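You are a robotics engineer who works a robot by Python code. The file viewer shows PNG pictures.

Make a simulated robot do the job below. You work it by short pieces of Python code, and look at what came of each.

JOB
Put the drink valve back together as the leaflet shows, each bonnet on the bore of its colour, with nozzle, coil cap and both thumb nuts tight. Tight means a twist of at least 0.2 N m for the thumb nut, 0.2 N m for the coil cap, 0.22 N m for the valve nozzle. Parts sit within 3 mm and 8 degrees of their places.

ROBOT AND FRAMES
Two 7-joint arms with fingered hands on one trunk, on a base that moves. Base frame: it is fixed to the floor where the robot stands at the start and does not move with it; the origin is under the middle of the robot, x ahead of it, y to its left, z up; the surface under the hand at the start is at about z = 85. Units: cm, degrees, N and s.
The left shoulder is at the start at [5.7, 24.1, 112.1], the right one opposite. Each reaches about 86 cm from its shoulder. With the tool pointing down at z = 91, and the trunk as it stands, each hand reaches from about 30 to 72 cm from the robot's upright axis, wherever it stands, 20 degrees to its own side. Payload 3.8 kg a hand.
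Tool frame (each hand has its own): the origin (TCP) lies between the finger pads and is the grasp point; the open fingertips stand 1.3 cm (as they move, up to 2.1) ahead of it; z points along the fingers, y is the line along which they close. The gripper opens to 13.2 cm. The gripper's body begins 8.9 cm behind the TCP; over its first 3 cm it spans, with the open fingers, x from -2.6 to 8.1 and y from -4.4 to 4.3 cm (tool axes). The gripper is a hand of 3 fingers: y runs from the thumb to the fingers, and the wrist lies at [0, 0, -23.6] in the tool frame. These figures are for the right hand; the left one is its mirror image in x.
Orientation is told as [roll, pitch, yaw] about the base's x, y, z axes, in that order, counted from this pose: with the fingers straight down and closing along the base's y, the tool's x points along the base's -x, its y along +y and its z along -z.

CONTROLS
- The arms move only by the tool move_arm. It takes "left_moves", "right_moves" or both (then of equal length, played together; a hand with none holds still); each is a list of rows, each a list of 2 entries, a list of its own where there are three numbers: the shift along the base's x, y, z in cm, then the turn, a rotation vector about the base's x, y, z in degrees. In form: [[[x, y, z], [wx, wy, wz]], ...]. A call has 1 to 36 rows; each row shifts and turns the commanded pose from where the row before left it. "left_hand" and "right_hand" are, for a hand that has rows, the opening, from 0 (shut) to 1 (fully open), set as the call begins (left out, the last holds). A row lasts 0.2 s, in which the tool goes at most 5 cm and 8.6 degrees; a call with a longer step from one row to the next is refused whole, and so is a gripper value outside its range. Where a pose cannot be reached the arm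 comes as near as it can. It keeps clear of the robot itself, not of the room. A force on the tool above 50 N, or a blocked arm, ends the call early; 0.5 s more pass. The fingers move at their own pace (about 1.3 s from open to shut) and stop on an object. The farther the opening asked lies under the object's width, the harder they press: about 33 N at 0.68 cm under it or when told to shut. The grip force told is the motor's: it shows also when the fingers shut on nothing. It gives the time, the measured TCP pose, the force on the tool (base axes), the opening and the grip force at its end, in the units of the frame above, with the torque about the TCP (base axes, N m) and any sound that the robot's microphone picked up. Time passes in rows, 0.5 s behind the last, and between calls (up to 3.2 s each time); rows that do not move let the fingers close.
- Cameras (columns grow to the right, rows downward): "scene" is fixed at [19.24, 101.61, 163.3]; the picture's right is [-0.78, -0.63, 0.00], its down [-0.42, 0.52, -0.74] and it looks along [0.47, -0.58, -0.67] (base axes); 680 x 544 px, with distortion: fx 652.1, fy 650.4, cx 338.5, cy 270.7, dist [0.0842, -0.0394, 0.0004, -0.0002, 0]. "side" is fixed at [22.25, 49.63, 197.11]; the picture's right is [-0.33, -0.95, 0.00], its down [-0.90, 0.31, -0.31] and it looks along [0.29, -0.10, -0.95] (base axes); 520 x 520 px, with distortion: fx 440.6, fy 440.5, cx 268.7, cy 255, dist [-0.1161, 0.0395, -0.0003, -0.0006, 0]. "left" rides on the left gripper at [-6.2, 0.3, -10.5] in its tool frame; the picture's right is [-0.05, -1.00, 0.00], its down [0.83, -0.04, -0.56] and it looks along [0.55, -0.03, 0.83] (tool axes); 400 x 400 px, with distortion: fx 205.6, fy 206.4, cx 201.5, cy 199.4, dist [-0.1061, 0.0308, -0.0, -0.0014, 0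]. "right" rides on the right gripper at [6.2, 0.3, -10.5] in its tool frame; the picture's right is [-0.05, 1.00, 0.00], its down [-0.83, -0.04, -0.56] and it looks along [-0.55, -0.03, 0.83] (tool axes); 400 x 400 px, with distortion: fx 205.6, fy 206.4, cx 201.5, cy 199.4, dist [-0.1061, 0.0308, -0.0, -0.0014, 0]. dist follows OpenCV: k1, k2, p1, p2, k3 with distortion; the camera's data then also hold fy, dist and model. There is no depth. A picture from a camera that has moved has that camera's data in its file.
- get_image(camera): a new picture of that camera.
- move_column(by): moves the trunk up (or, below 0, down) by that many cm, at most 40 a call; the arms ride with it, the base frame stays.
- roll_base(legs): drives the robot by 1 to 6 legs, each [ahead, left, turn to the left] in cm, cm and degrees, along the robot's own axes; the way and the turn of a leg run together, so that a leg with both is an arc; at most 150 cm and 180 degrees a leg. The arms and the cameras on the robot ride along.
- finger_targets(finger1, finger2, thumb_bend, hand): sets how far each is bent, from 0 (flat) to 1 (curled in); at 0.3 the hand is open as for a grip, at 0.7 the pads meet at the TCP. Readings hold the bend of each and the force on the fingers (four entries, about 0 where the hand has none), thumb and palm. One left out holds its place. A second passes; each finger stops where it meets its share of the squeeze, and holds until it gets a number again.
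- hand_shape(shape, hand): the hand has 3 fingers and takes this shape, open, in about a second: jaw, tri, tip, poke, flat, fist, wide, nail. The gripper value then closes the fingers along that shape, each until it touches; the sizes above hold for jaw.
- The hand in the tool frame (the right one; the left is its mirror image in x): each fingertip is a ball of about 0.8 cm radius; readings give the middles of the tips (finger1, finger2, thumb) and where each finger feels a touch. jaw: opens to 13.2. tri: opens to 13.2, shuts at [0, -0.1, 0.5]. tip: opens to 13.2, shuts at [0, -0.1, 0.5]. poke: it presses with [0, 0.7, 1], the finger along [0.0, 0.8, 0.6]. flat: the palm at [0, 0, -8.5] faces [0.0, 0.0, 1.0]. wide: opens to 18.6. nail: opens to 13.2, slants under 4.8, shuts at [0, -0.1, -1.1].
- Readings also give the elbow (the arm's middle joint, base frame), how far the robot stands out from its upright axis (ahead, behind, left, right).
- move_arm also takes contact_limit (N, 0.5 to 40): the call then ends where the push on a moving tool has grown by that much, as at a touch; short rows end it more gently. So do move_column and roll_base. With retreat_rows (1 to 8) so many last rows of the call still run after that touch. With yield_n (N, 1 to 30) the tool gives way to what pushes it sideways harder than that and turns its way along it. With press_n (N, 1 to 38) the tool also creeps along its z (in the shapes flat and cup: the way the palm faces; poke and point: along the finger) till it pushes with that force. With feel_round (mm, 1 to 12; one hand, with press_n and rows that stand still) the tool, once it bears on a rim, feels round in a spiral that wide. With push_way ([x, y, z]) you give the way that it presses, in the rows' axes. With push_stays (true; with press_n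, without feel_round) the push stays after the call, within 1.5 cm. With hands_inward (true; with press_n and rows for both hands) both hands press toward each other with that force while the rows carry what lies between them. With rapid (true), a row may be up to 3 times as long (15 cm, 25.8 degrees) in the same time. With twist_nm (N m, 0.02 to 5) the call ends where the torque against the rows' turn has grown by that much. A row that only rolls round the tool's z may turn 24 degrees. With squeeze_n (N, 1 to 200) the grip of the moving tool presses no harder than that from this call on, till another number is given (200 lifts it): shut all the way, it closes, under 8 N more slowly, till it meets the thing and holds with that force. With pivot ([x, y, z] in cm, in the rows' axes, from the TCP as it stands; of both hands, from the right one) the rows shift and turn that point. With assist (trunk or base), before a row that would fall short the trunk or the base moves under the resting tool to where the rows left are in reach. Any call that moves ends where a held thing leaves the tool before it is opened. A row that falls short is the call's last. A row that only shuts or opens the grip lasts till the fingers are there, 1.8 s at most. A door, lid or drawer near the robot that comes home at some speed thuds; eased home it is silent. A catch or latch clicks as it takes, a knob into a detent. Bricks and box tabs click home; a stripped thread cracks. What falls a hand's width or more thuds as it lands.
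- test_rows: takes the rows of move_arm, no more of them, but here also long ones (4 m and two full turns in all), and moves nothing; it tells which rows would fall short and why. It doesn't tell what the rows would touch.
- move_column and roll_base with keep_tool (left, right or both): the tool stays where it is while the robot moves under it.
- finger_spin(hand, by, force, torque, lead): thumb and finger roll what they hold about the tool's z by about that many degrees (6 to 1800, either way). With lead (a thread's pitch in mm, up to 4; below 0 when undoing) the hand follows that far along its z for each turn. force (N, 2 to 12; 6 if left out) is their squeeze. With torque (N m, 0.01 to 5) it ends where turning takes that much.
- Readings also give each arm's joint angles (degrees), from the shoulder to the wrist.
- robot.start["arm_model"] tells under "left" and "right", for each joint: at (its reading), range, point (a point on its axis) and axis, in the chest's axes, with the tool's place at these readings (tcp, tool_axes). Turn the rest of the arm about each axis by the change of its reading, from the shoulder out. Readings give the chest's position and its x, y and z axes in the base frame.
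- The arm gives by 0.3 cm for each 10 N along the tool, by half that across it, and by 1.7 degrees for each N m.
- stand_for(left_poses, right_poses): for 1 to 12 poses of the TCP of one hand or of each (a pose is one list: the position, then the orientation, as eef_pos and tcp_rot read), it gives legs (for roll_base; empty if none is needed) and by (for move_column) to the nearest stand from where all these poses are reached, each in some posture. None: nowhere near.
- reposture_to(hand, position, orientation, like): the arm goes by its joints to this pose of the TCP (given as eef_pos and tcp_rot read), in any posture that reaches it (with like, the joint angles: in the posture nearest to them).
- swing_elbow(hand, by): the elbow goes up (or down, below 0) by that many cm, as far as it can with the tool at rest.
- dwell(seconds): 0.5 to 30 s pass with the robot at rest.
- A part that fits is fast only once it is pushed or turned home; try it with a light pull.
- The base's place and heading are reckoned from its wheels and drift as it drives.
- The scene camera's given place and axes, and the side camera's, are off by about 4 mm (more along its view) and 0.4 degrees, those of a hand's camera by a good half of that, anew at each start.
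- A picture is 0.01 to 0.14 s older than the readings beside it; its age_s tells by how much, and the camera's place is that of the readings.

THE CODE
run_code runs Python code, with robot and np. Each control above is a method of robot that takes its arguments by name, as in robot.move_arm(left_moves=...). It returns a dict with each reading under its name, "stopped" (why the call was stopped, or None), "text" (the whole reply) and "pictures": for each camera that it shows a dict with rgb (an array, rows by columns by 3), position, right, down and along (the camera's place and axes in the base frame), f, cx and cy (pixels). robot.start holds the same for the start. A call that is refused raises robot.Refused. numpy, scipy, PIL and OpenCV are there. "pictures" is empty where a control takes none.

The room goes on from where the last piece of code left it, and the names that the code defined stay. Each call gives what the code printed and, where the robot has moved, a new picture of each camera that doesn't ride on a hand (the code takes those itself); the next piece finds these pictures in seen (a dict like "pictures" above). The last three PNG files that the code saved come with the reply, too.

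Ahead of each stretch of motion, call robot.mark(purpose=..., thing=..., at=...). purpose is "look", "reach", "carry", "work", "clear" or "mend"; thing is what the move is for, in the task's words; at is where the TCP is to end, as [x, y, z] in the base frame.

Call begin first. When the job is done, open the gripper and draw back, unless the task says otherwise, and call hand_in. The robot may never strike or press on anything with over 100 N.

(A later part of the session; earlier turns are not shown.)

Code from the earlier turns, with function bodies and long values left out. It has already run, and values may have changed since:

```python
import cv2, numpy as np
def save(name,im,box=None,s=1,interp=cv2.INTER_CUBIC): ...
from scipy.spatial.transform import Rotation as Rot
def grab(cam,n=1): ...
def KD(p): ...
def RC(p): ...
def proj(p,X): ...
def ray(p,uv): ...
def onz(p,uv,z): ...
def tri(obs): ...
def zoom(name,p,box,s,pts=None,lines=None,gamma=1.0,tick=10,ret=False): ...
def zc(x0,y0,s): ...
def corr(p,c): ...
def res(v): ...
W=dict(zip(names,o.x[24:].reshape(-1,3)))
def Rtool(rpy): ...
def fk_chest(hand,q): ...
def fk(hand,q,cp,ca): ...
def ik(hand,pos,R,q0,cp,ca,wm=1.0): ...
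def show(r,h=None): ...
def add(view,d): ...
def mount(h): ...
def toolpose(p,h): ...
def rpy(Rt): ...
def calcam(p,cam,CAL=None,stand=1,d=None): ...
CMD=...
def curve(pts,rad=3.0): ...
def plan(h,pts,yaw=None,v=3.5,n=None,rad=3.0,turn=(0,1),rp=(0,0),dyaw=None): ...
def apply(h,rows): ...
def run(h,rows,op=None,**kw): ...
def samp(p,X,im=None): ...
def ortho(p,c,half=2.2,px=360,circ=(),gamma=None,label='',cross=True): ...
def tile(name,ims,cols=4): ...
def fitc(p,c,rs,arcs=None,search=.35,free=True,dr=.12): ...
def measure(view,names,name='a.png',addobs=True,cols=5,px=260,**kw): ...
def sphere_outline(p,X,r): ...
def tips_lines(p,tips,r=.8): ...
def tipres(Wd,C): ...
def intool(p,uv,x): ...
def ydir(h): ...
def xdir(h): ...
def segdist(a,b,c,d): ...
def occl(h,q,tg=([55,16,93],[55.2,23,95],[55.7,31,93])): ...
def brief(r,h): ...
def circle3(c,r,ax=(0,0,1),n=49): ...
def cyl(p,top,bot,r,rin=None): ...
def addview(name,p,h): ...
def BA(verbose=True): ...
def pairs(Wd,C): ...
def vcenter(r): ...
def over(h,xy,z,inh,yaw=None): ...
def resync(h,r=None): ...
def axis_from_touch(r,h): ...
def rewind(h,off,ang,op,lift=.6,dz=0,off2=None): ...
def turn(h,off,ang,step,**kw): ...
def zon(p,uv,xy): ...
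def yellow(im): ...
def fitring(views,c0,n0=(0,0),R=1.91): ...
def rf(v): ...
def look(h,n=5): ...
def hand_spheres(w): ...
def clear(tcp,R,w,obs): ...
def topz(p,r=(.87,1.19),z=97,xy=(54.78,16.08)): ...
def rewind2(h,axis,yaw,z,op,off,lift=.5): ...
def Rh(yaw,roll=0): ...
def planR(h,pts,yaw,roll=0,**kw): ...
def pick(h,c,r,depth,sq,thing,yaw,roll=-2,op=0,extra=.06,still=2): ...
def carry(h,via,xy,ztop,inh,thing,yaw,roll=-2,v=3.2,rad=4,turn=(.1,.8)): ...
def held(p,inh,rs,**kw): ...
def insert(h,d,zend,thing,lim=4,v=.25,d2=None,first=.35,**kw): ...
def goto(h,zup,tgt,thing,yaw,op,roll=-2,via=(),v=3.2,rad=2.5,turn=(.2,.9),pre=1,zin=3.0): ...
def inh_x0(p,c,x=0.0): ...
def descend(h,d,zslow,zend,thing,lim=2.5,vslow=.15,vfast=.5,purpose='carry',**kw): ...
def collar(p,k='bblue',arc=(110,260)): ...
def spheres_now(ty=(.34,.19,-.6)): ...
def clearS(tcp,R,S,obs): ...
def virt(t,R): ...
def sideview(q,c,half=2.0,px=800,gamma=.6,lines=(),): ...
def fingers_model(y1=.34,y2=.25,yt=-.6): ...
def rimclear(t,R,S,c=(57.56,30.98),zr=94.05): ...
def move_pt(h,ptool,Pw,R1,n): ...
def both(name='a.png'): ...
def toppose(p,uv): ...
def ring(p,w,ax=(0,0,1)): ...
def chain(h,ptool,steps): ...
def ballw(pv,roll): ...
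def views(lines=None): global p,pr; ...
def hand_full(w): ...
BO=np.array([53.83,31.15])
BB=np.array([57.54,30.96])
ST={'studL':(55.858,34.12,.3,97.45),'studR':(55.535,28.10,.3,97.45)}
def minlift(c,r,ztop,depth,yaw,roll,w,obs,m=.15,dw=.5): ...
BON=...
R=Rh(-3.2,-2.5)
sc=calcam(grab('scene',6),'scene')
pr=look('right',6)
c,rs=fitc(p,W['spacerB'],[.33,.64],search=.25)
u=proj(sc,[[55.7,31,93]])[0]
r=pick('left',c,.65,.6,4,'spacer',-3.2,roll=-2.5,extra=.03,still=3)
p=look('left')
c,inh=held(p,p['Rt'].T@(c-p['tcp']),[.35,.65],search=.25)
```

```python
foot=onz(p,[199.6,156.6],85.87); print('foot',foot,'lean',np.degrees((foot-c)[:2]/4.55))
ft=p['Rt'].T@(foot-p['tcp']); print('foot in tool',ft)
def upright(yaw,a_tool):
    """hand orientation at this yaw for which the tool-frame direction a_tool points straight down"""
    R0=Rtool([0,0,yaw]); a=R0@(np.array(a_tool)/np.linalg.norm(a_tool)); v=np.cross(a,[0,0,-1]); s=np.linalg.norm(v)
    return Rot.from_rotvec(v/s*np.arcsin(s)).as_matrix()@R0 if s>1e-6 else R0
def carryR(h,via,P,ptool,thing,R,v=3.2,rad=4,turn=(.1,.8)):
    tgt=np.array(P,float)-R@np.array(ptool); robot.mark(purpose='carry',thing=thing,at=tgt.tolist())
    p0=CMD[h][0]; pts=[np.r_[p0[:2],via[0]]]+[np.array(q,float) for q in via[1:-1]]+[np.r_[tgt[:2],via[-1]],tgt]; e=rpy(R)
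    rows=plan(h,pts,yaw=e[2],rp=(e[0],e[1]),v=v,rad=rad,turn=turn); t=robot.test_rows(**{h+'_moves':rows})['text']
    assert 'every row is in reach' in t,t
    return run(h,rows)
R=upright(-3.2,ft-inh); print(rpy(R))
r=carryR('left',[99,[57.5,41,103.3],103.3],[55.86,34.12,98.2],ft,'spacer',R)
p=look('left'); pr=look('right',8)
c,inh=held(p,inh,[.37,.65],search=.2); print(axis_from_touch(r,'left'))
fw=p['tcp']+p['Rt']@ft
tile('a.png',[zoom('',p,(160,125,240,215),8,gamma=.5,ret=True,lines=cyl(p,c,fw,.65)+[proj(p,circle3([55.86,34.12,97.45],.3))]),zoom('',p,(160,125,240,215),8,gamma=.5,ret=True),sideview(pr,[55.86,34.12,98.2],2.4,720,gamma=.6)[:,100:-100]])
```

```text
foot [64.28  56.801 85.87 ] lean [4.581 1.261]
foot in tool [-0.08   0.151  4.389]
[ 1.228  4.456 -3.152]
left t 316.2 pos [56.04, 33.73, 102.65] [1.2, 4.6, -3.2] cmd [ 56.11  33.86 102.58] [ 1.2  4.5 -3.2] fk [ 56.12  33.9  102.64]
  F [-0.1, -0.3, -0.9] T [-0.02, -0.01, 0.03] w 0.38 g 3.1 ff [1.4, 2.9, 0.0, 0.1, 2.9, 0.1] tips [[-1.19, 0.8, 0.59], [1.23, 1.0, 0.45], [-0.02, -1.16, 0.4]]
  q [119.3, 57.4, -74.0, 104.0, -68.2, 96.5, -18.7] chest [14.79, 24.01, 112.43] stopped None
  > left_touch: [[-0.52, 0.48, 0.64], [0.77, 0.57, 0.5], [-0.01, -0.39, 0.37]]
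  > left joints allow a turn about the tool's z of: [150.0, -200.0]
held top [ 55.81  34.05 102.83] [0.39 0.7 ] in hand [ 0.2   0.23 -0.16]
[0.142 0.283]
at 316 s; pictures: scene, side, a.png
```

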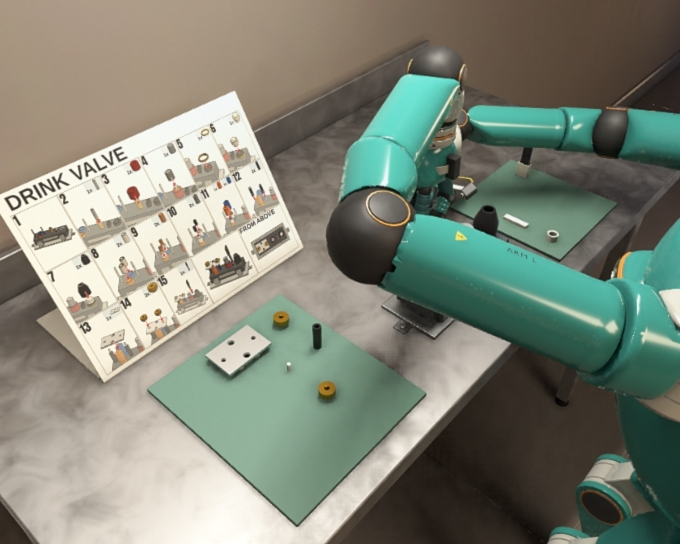

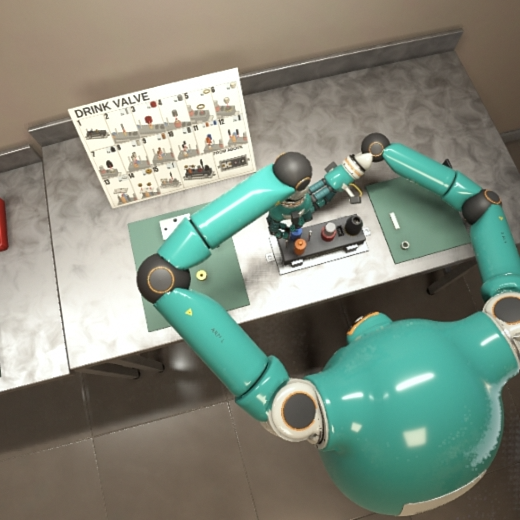

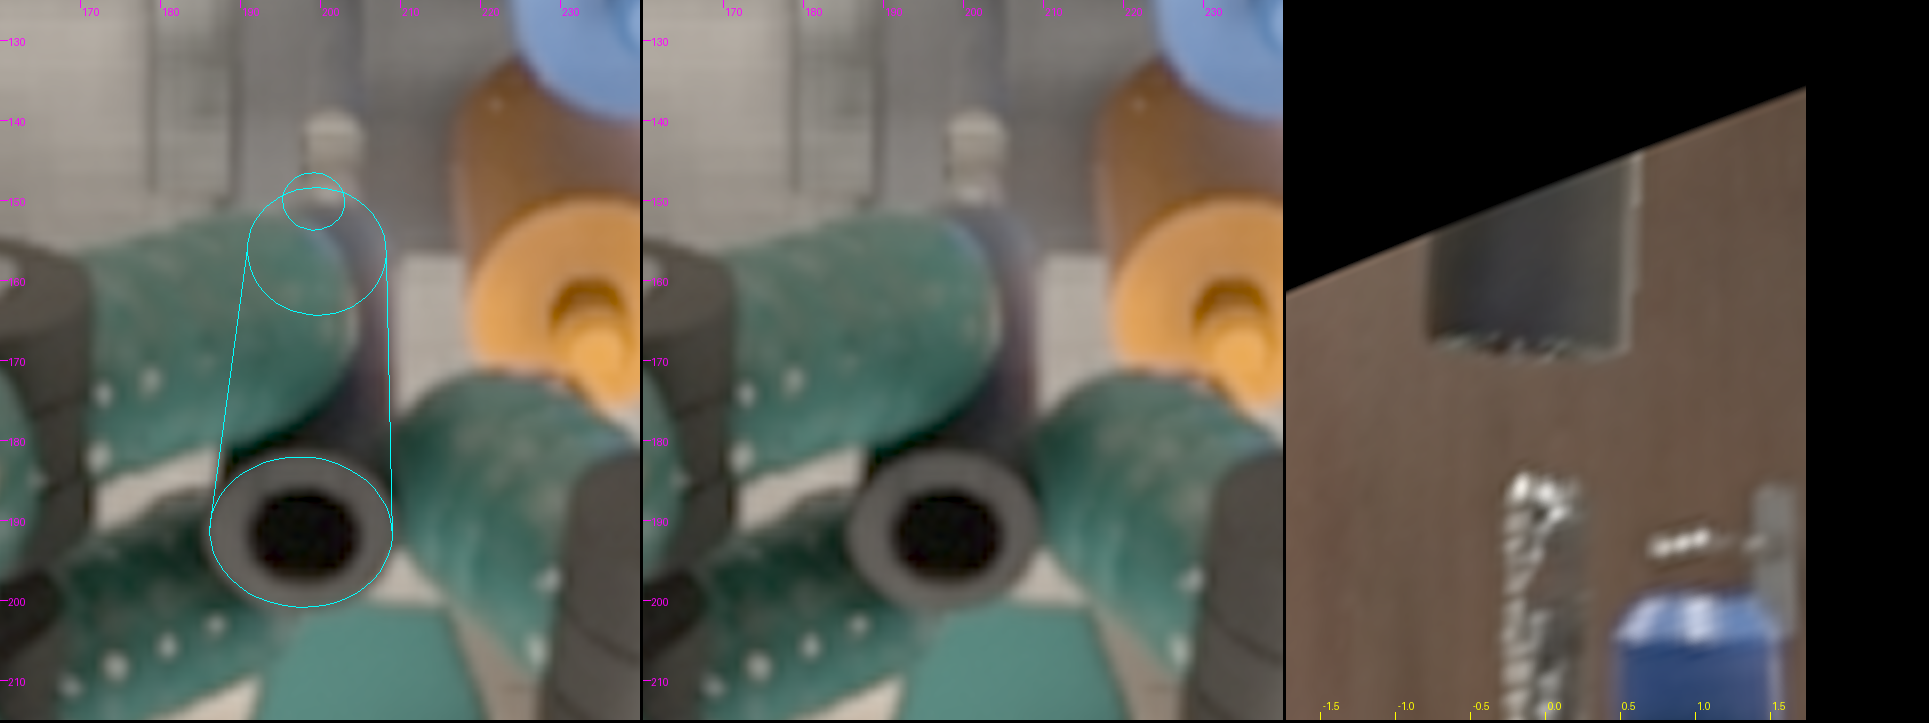

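```python
p=look('left',12)
S0=np.array([55.86,33.97,97.45]); f2=fw+[-.13,-.07,0]; print(fw,f2)
ims=[zoom('',p,(185,130,218,175),18,gamma=.6,ret=True,lines=cyl(p,c,f2,.67)+cyl(p,S0,91,.3)),zoom('',p,(185,130,218,175),18,gamma=.6,ret=True)]
tile('a.png',ims)
```

```text
[55.725 34.067 98.271] [55.595 33.997 98.271]
at 316 s; pictures: a.png
```

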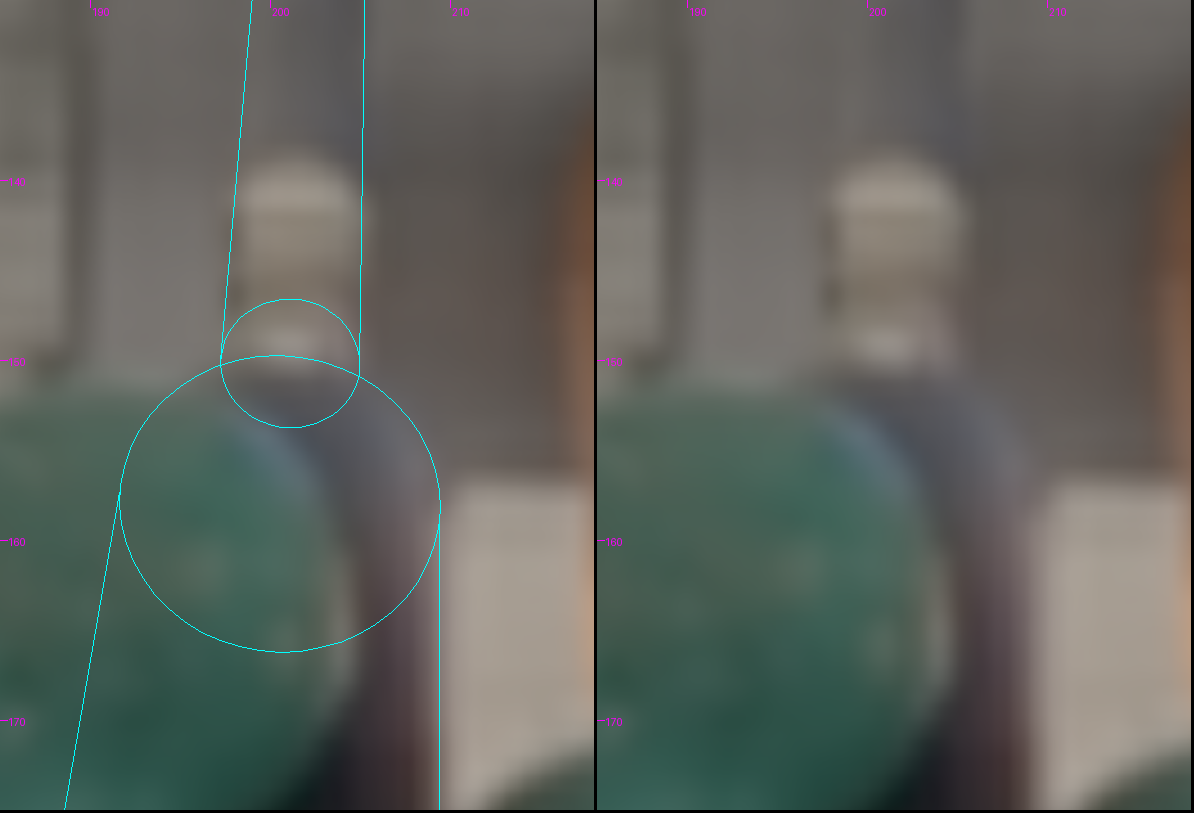

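```python
ft=p['Rt'].T@(f2-p['tcp']); f0=CMD['left'][0]+CMD['left'][1]@ft
R1=Rot.from_euler('y',-2.2,degrees=True).as_matrix()@CMD['left'][1]
T0=f0+[.125,-.03,0]
st=[(np.r_[T0[:2],97.85],R1,2),(np.r_[T0[:2],96.9],R1,6),(np.r_[T0[:2],92.35],R1,10)]
rows=chain('left',ft,st)
robot.mark(purpose='carry',thing='spacer',at=(CMD['left'][0]+np.sum([x[0] for x in rows],0)).tolist())
r=run('left',rows,contact_limit=3)
p=look('left'); pr=look('right',8); c,i2=held(p,inh,[.39,.68],search=.3)
tile('a.png',[zoom('',p,(150,125,250,225),7,gamma=.5,ret=True),sideview(pr,[55.86,34.12,96],4,700,gamma=.6)])
print([clearS(CMD['left'][0],CMD['left'][1],hand_full(w),BON) for w in(.4,1.5,2.2)])
```

```text
left t 320.2 pos [56.13, 33.63, 96.7] [1.3, 2.4, -3.2] cmd [55.94 33.79 96.74] [ 1.2  2.4 -3.1] fk [56.16 33.81 96.68]
  F [-1.7, 1.6, -0.2] T [0.01, 0.03, 0.02] w 0.38 g 3.2 ff [1.2, 4.1, 0.0, 0.1, 2.1, 0.1] tips [[-1.19, 0.8, 0.59], [1.16, 1.07, 0.52], [-0.04, -1.09, 0.4]]
  q [113.8, 57.0, -76.4, 109.1, -75.9, 90.4, -16.0] chest [14.78, 24.02, 112.43] stopped None
  > left_touch: [[-0.51, 0.46, 0.58], [0.68, 0.7, 0.46], [0.12, -0.42, 0.44]]
  > left joints allow a turn about the tool's z of: [150.0, -190.0]
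held top [55.87 33.94 96.88] [0.39 0.68] in hand [ 0.23  0.22 -0.16]
[{'bo': 0.51, 'no': 1.2, 'bb': 0.19, 'nb': 0.79, 'cap': 5.59, 'noz': 11.58}, {'bo': 0.34, 'no': 1.02, 'bb': -0.01, 'nb': 0.58, 'cap': 5.25, 'noz': 11.2}, {'bo': 0.19, 'no': 0.88, 'bb': -0.19, 'nb': 0.42, 'cap': 5.08, 'noz': 10.98}]
at 320 s; pictures: scene, side, a.png
```

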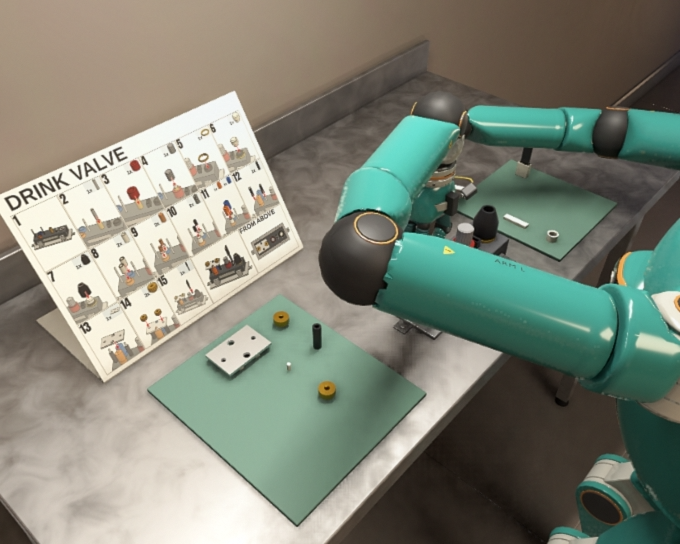

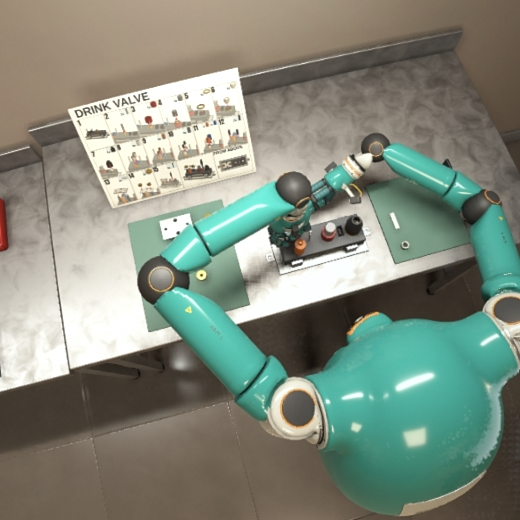

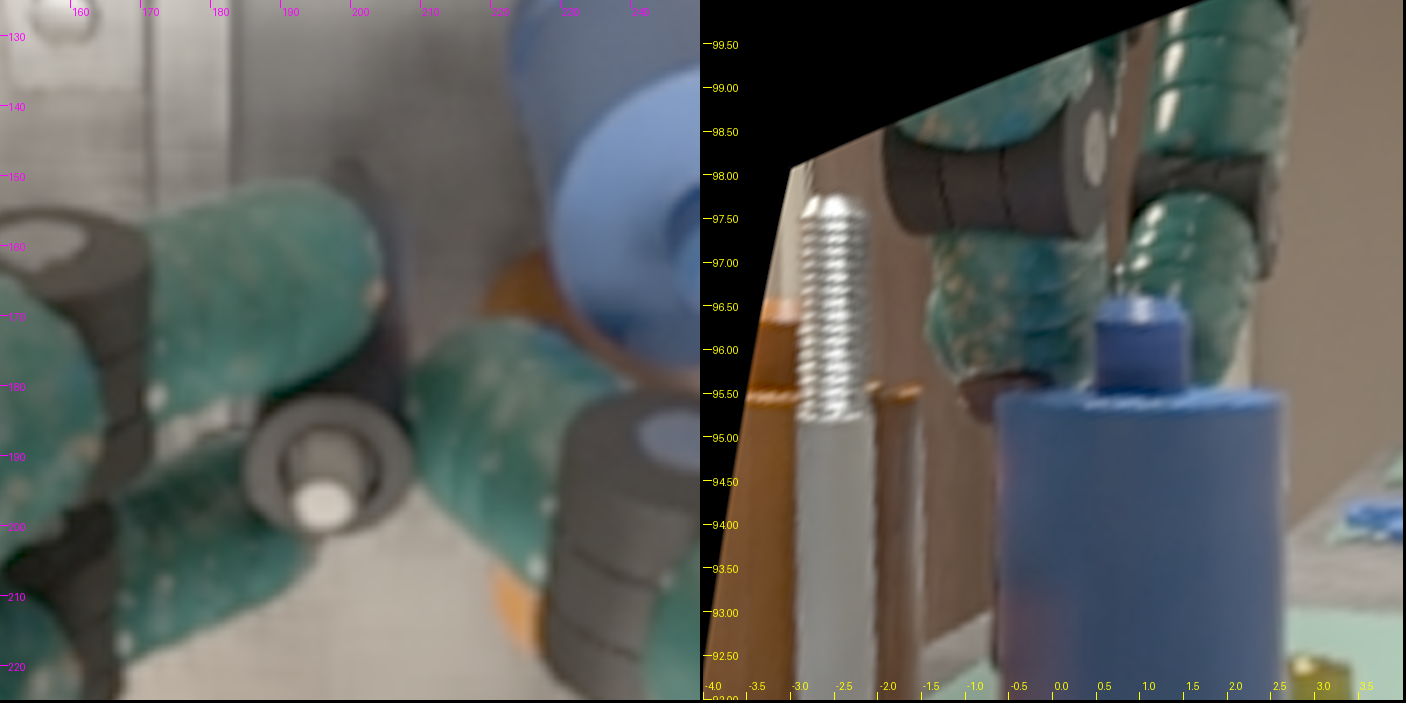

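```python
R=Rh(-3.2,-2.5)
r=goto('left',101.0,np.r_[W['spacerA'][:2],93.6]-R@[0,.3,0],'spacer',-3.2,2.0,roll=-2.5,via=[[59,41,100.5]],zin=3.5,pre=0,turn=(.2,.9),v=2.6)
p=look('left'); sc=calcam(grab('scene',6),'scene'); pr=look('right',6); sd=calcam(grab('side',6),'side')
c,rs=fitc(p,W['spacerA'],[.37,.66],search=.25); print(c,rs)
u=proj(sc,[[55.7,31,93]])[0]; v=proj(sd,[[55.7,31,93]])[0]
tile('a.png',[zoom('',p,(160,125,240,205),7.5,gamma=.5,ret=True,lines=cyl(p,c,85.9,.66)),zoom('',sc,(u[0]-40,u[1]-40,u[0]+40,u[1]+40),7.5,gamma=.8,ret=True),zoom('',sd,(v[0]-30,v[1]-30,v[0]+30,v[1]+30),10,gamma=1,ret=True)])
```

```text
left t 322.9 pos [63.89, 50.26, 93.59] [2.5, -0.1, -3.1] cmd [63.86 50.35 93.59] [ 2.5  0.  -3.2] fk [63.96 50.43 93.64]
  F [-0.3, -0.3, 0.3] T [-0.02, -0.01, -0.02] w 2.02 g 0.1 ff [0.0, 0.0, 0.1, 0.1, 0.0, 0.0] tips [[-1.19, 1.81, 0.5], [1.22, 1.79, 0.57], [-0.06, -1.9, 0.38]]
  q [104.4, 73.6, -78.0, 99.3, -82.7, 87.6, -44.0] chest [14.68, 23.98, 112.67] stopped None
  > left joints allow a turn about the tool's z of: [120.0, -210.0]
[63.907 50.601 90.416] [0.418 0.674]
at 323 s; pictures: scene, side, a.png
```

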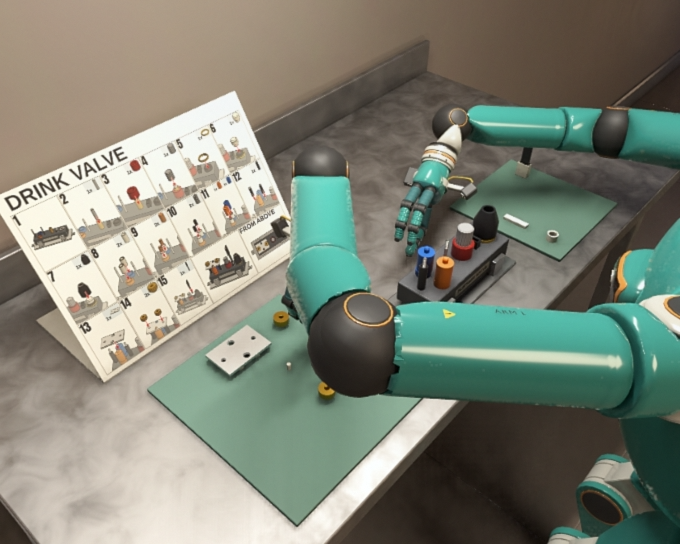

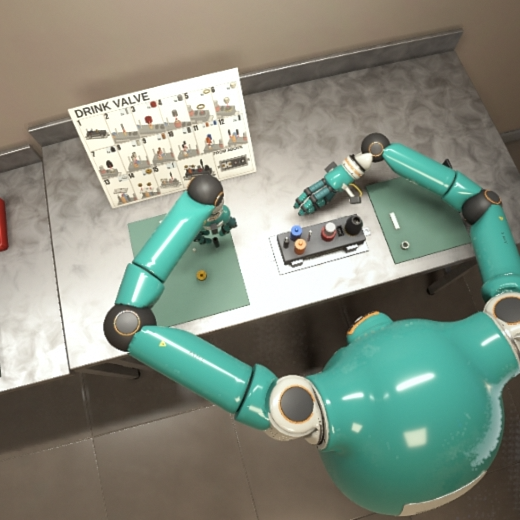

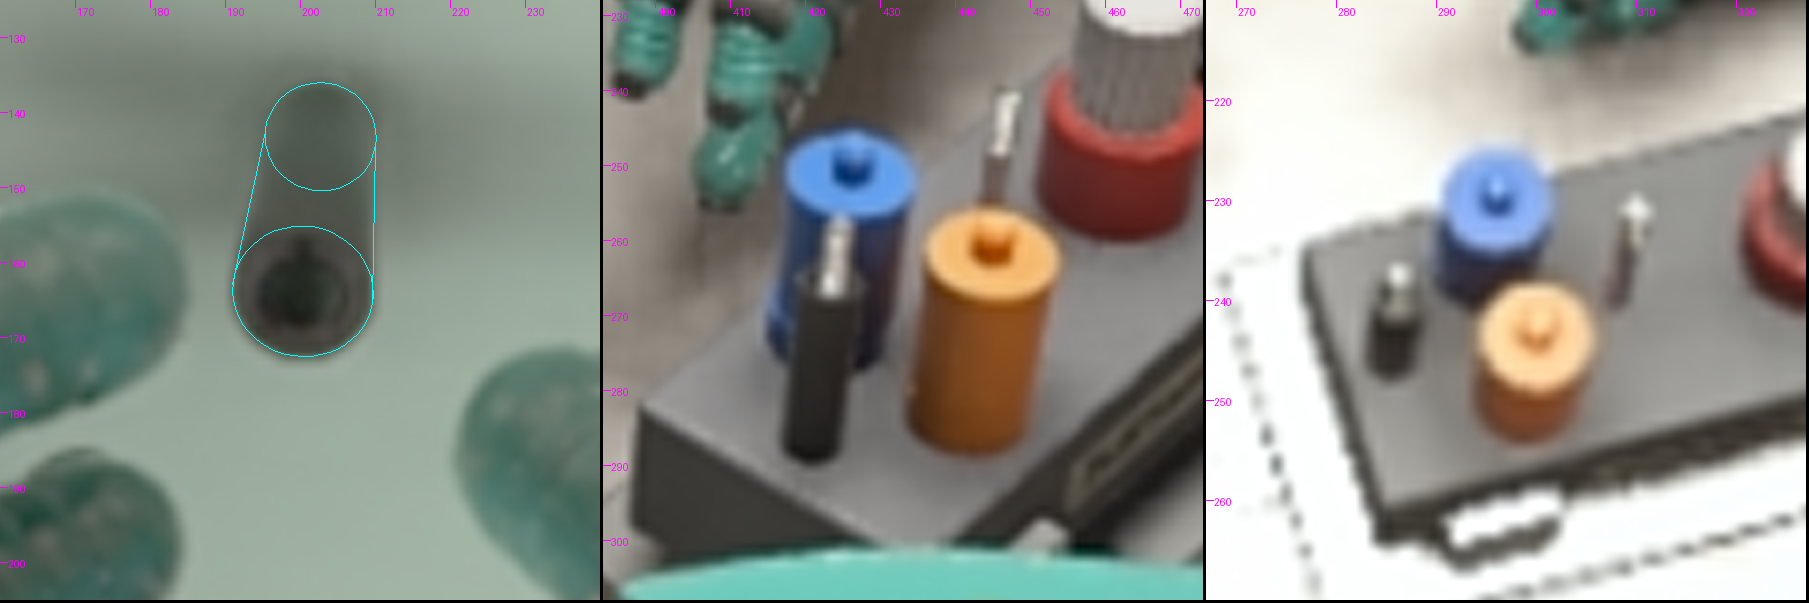

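```python
c=np.array([63.85,50.61,90.416])
r=pick('left',c,.65,.6,4,'spacer',-3.2,roll=-2.5,extra=.03,still=3)
p=look('left'); c,inh=held(p,p['Rt'].T@(c-p['tcp']),[.38,.67],search=.25); print(axis_from_touch(r,'left'))
tile('a.png',[zoom('',p,(160,135,240,215),9,gamma=.5,ret=True,lines=cyl(p,c,85.87,.66)),zoom('',p,(160,135,240,215),9,gamma=.5,ret=True)])
```

```text
left t 324.0 pos [63.93, 50.23, 90.3] [2.5, -0.1, -3.1] cmd [63.83 50.24 90.25] [ 2.5  0.  -3.2] fk [63.91 50.28 90.24]
  F [0.2, 0.7, -0.2] T [-0.01, 0.0, 0.0] w 2.02 g 0.0 ff [0.0, 0.0, 0.0, 0.0, 0.0, 0.0] tips [[-1.19, 1.81, 0.5], [1.22, 1.79, 0.57], [-0.06, -1.9, 0.38]]
  q [101.1, 72.5, -79.0, 99.8, -85.4, 84.2, -43.2] chest [14.68, 23.98, 112.67] stopped None
  > left joints allow a turn about the tool's z of: [120.0, -210.0]
left t 325.6 pos [63.94, 50.23, 90.32] [2.5, -0.2, -3.1] cmd [63.83 50.24 90.25] [ 2.5  0.  -3.2] fk [63.91 50.28 90.24]
  F [-0.1, -0.2, 0.2] T [0.05, 0.01, 0.02] w 0.31 g 2.8 ff [2.8, 1.2, 0.1, 0.0, 2.8, 0.1] tips [[-1.24, 1.32, 0.63], [1.26, 0.85, 0.48], [0.02, -0.98, 0.46]]
  q [101.1, 72.5, -79.0, 99.8, -85.4, 84.2, -43.2] chest [14.68, 23.98, 112.67] stopped None
  > left_mean force: [0.01, -0.17, -0.11]
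  > left_touch: [[-0.69, 0.83, 0.53], [0.48, 0.65, 0.51], [-0.15, -0.33, 0.47]]
  > right_mean force: [0.09, 0.11, -0.12]
  > left joints allow a turn about the tool's z of: [120.0, -210.0]
held top [64.03 50.72 90.42] [0.38 0.67] in hand [-0.13  0.44 -0.13]
[-0.162  0.37 ]
at 326 s; pictures: scene, side, a.png
```

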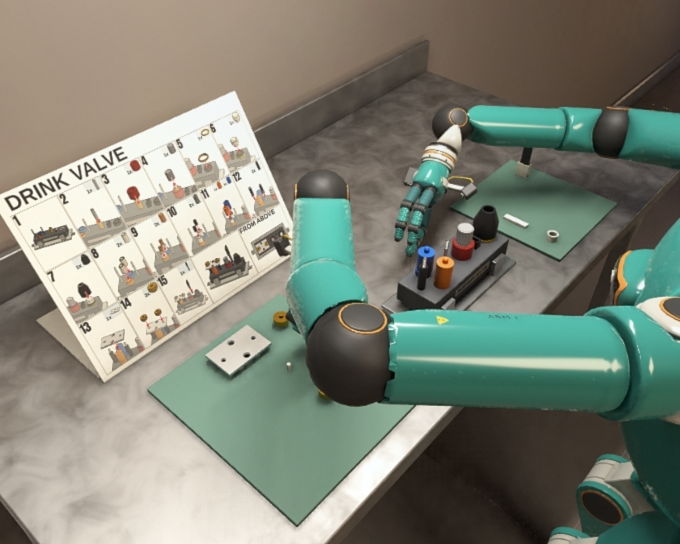

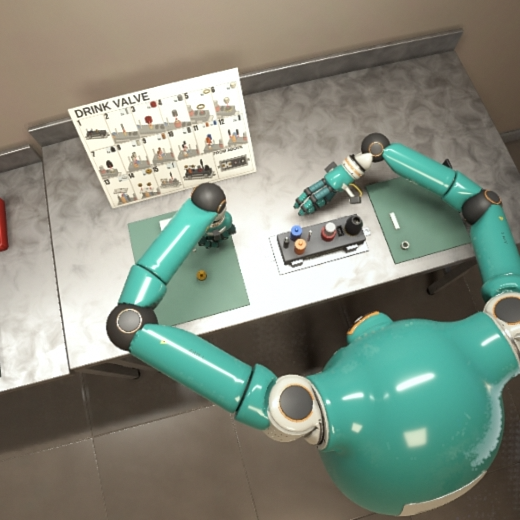

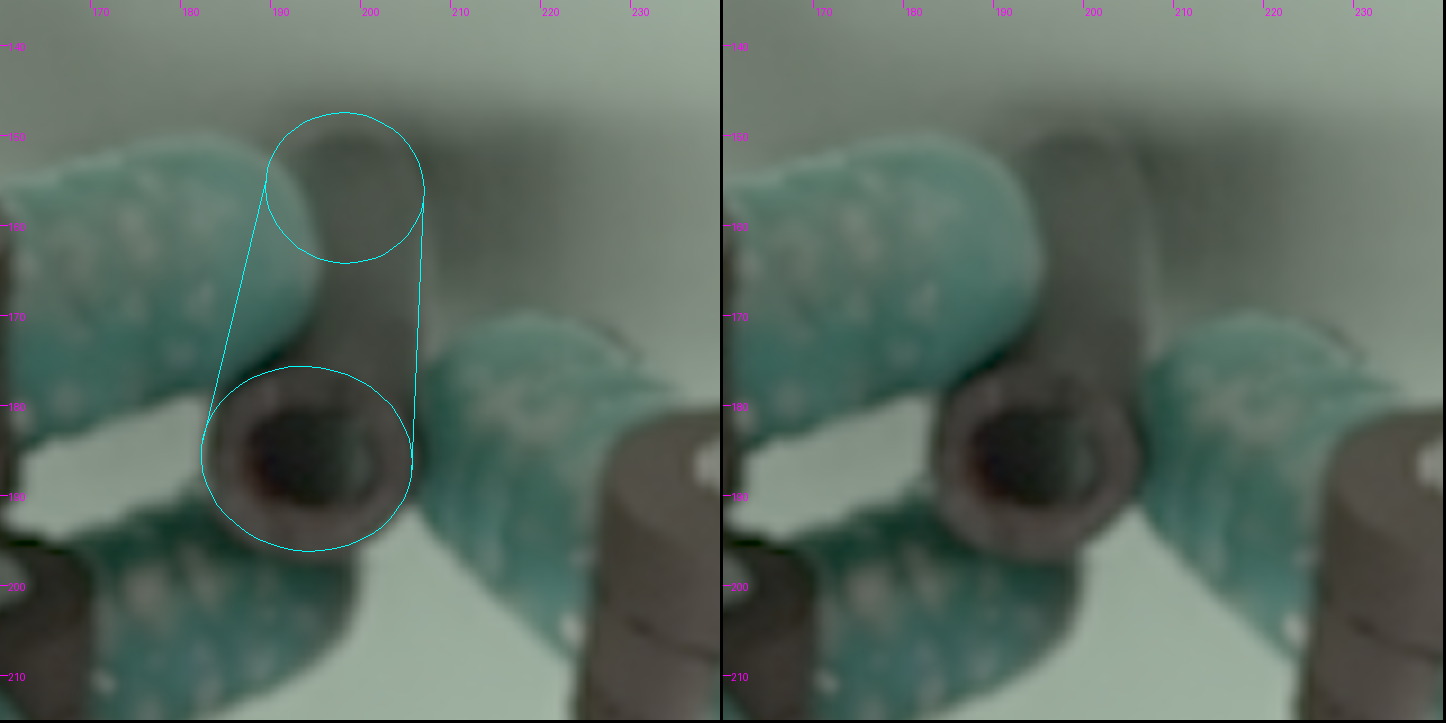

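```python
foot=onz(p,[198.8,158.0],85.87); print('foot',foot,'lean',np.degrees((foot-c)[:2]/4.55))
ft=p['Rt'].T@(foot-p['tcp']); print('foot in tool',ft)
R=upright(-3.2,ft-inh); print(rpy(R))
r=carryR('left',[99,[59,40,103.6],103.6],[55.53,28.0,97.9],ft,'spacer',R,rad=2.5)
p=look('left',10); pr=look('right',8)
c,inh=held(p,inh,[.38,.67],search=.2); print(axis_from_touch(r,'left'))
fw=p['tcp']+p['Rt']@ft; S0=np.array([55.53,28.0,97.45]); print(fw)
tile('a.png',[zoom('',p,(180,130,222,200),11,gamma=.6,ret=True,lines=cyl(p,c,fw,.67)+cyl(p,S0,91,.3)),zoom('',p,(180,130,222,200),11,gamma=.6,ret=True),sideview(pr,[55.53,28.1,97.5],1.8,770,gamma=.6)])
```

```text
foot [63.877 50.688 85.87 ] lean [-1.929 -0.457]
foot in tool [0.045 0.205 4.413]
[ 3.003 -2.185 -3.257]
left t 328.6 pos [55.3, 27.37, 102.13] [2.7, -2.1, -3.3] cmd [ 55.38  27.57 102.29] [ 3.  -2.2 -3.3] fk [ 55.38  27.44 102.15]
  F [-0.4, -0.9, 0.4] T [-0.01, 0.0, 0.0] w 0.39 g 4.0 ff [3.6, 1.2, 0.0, 0.1, 3.7, 0.0] tips [[-1.18, 1.22, 0.48], [1.26, 0.85, 0.48], [0.02, -0.98, 0.46]]
  q [123.6, 48.2, -75.1, 105.0, -73.4, 93.9, -8.6] chest [14.85, 23.89, 112.22] stopped None
  > left_touch: [[-0.76, 0.75, 0.51], [0.52, 0.59, 0.42], [-0.14, -0.28, 0.34]]
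  > left joints allow a turn about the tool's z of: [160.0, -210.0]
held top [ 55.37  27.86 102.27] [0.4  0.68] in hand [-0.06  0.42 -0.13]
[-0.152  0.414]
[55.421 27.856 97.725]
at 329 s; pictures: scene, side
```

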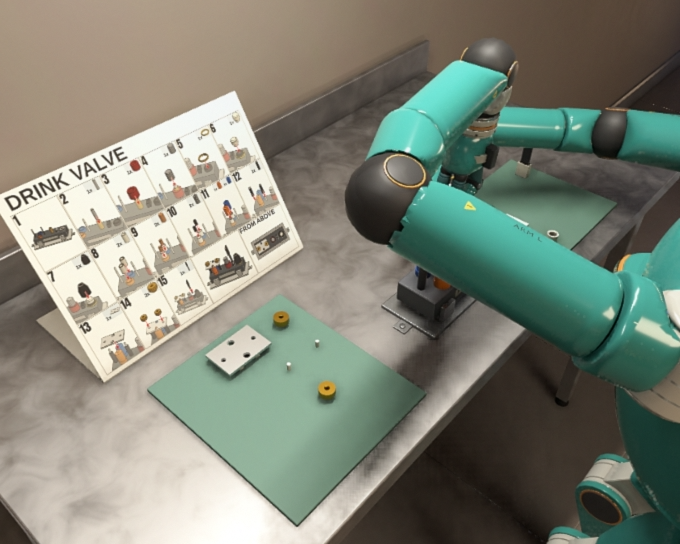

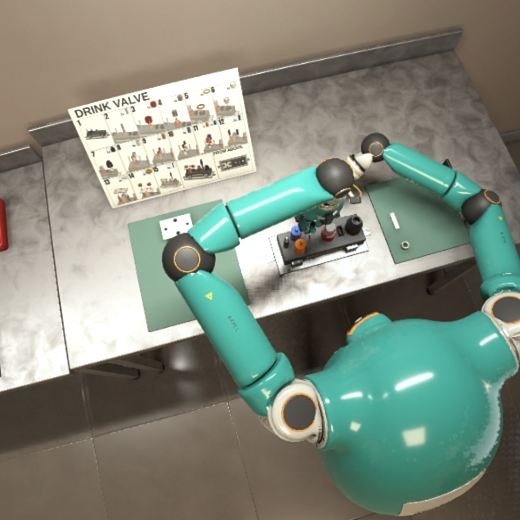

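```python
tile('a.png',[zoom('',p,(180,130,222,200),12,gamma=.6,ret=True,lines=cyl(p,c,fw,.67)+cyl(p,S0,91,.3)),zoom('',p,(180,130,222,200),12,gamma=.6,ret=True)])
tile('b.png',[sideview(pr,[55.53,28.1,97.3],1.5,750,gamma=.6)])
```

```text
at 329 s; pictures: a.png, b.png
```

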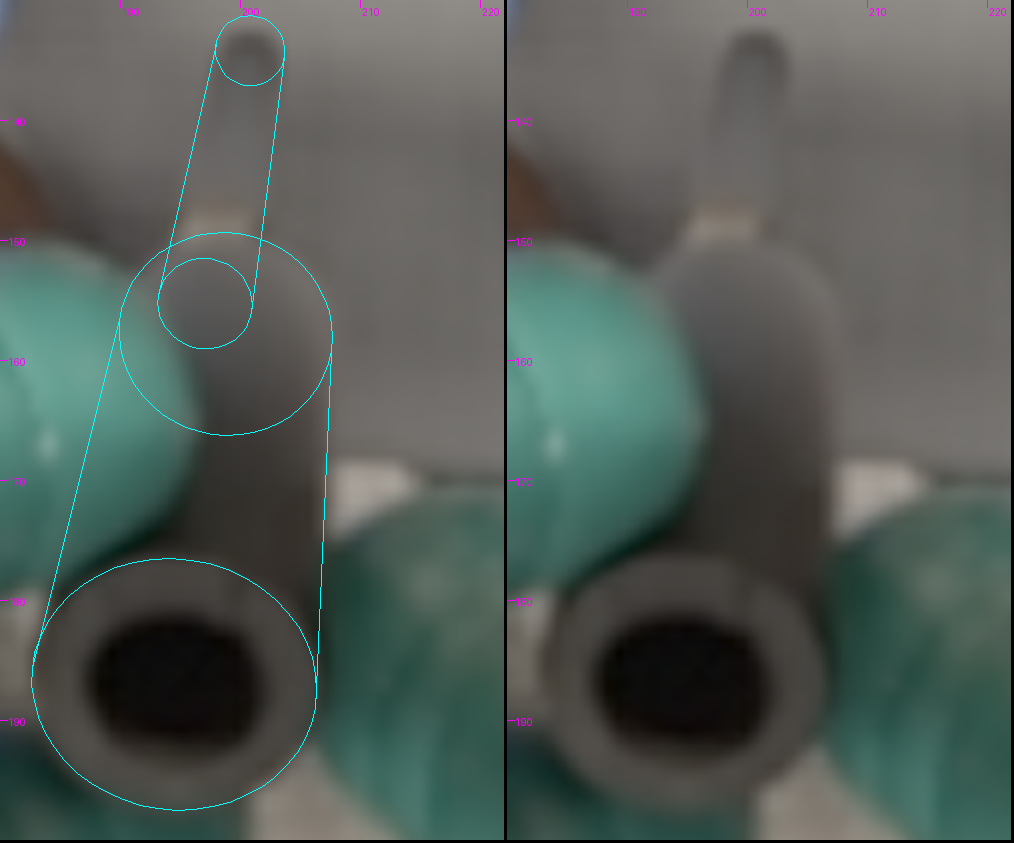

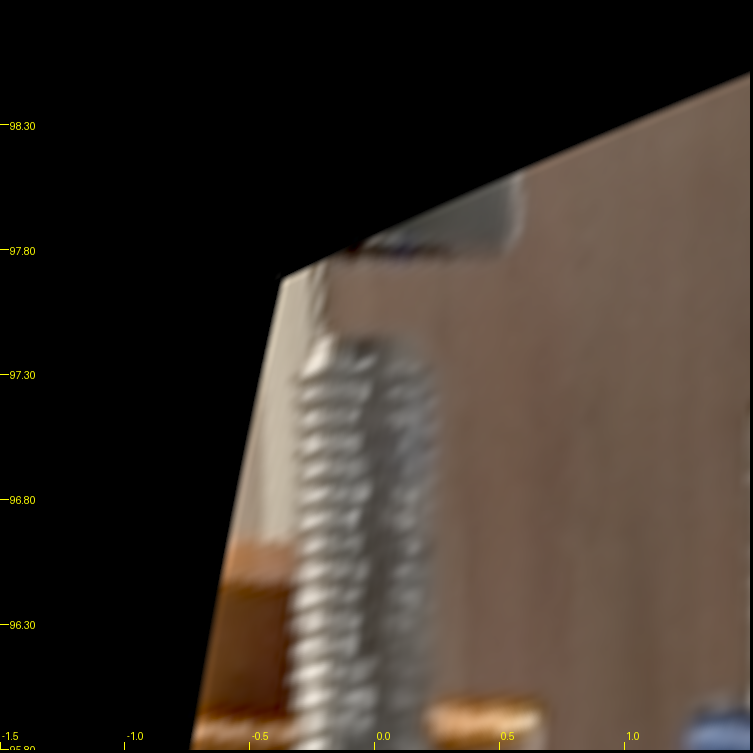

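```python
f0=CMD['left'][0]+CMD['left'][1]@ft; R1=CMD['left'][1].copy()
T0=f0+[.025,.14,0]
st=[(np.r_[T0[:2],f0[2]-.05],R1,2),(np.r_[T0[:2],96.9],R1,6),(np.r_[T0[:2],92.6],R1,9)]
rows=chain('left',ft,st)
robot.mark(purpose='carry',thing='spacer',at=(CMD['left'][0]+np.sum([x[0] for x in rows],0)).tolist())
r=run('left',rows,contact_limit=3)
p=look('left'); pr=look('right',8); c,i2=held(p,inh,[.39,.68],search=.3)
tile('a.png',[zoom('',p,(150,125,250,225),7,gamma=.5,ret=True),sideview(pr,[55.53,28.1,95],4,700,gamma=.6)])
print([clearS(CMD['left'][0],CMD['left'][1],hand_full(w),BON) for w in(.4,1.5,2.2)])
```

```text
left t 332.7 pos [55.4, 27.54, 97.06] [2.7, -2.0, -3.2] cmd [55.31 27.59 97.  ] [ 2.7 -2.  -3.3] fk [55.29 27.71 97.05]
  F [-0.2, -0.2, 0.5] T [-0.01, -0.03, -0.01] w 0.39 g 3.6 ff [3.6, 1.3, 0.0, 0.0, 3.7, 0.1] tips [[-1.18, 1.22, 0.48], [1.26, 0.85, 0.48], [0.02, -0.98, 0.46]]
  q [118.2, 47.3, -78.2, 107.7, -78.9, 89.2, -7.2] chest [14.59, 24.02, 112.53] stopped None
  > left_touch: [[-0.72, 0.85, 0.52], [0.58, 0.65, 0.53], [-0.13, -0.21, 0.35]]
  > left joints allow a turn about the tool's z of: [160.0, -180.0]
held top [55.39 28.04 97.2 ] [0.33 0.67] in hand [-0.08  0.41 -0.13]
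[{'bo': 0.65, 'no': 0.81, 'bb': 0.76, 'nb': 1.01, 'cap': 0.99, 'noz': 6.15}, {'bo': 0.19, 'no': 0.4, 'bb': 0.32, 'nb': 0.61, 'cap': 0.65, 'noz': 5.81}, {'bo': 0.1, 'no': 0.17, 'bb': 0.21, 'nb': 0.39, 'cap': 0.32, 'noz': 5.64}]
at 333 s; pictures: scene, side, a.png
```

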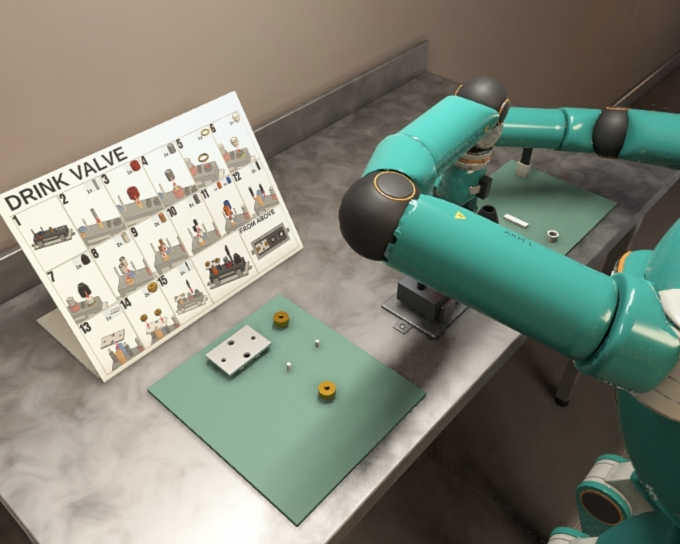

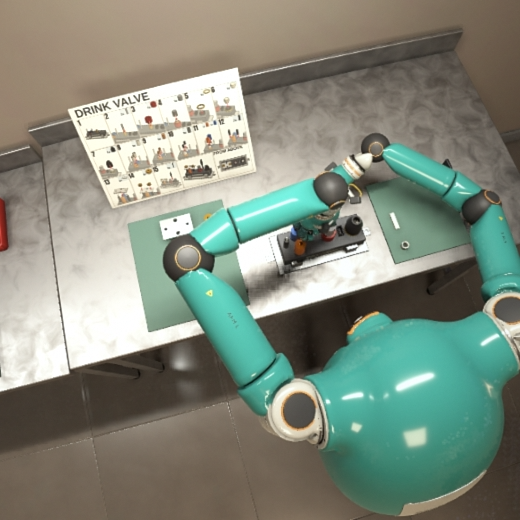

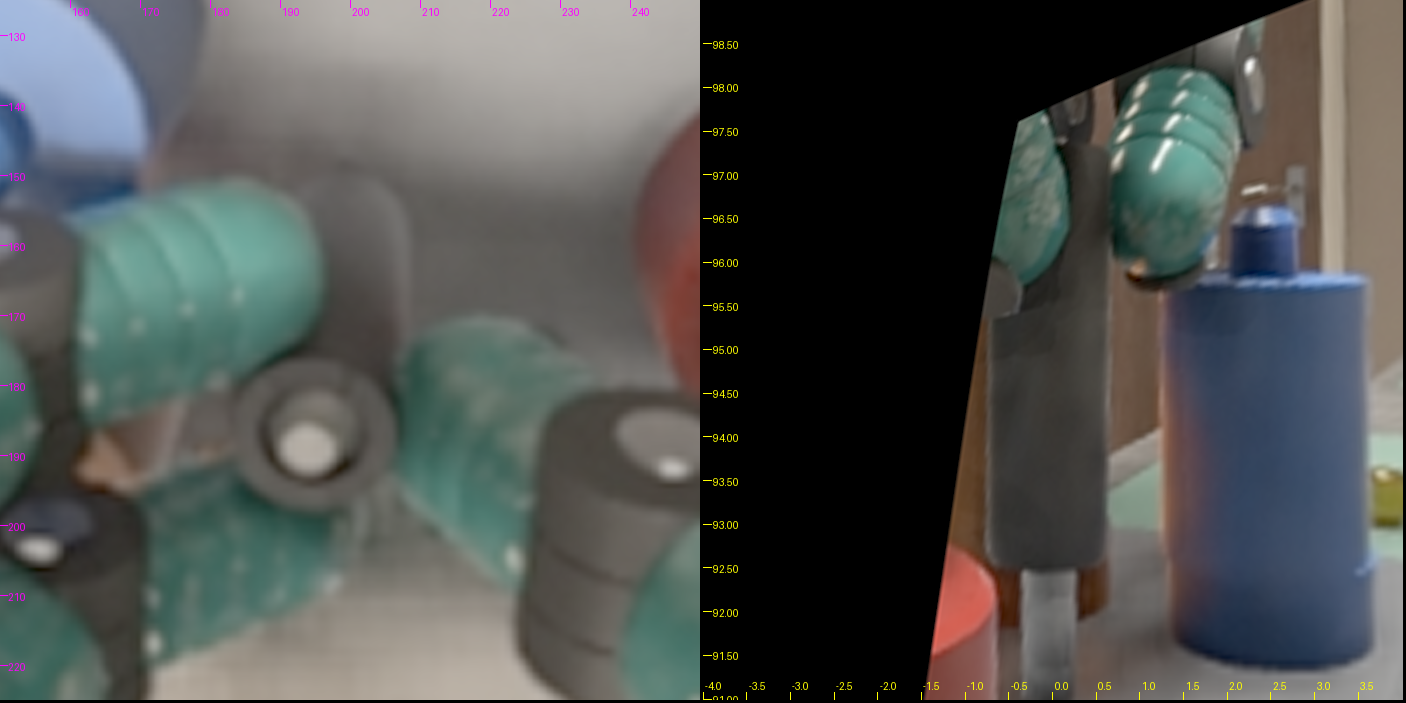

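```python
sc=calcam(grab('scene',12),'scene')
u=proj(sc,[[72.1,59.5,87]])[0]; print(u)
C4=[W[k] for k in('plC1','plC2','plC3','plC4','plC1')]
tile('a.png',[zoom('',sc,(u[0]-45,u[1]-45,u[0]+55,u[1]+40),9,gamma=.8,ret=True,lines=[proj(sc,C4)]),zoom('',sc,(u[0]-45,u[1]-45,u[0]+55,u[1]+40),9,gamma=.8,ret=True)])
tile('b.png',[zoom('',sc,(75,200,305,385),7,gamma=1,ret=True,tick=0)])
print(DV.keys() if isinstance(DV,dict) else len(DV))
```

```text
[238.649 349.455]
dict_keys(['right', 'left', 'r1', 'l1', 'r2', 'l2', 'r3', 'l3', 'r4', 'r5', 'r6', 'r7', 'r8', 'r9', 'r10', 'r11', 'r13', 'l4'])
at 333 s; pictures: a.png, b.png
```

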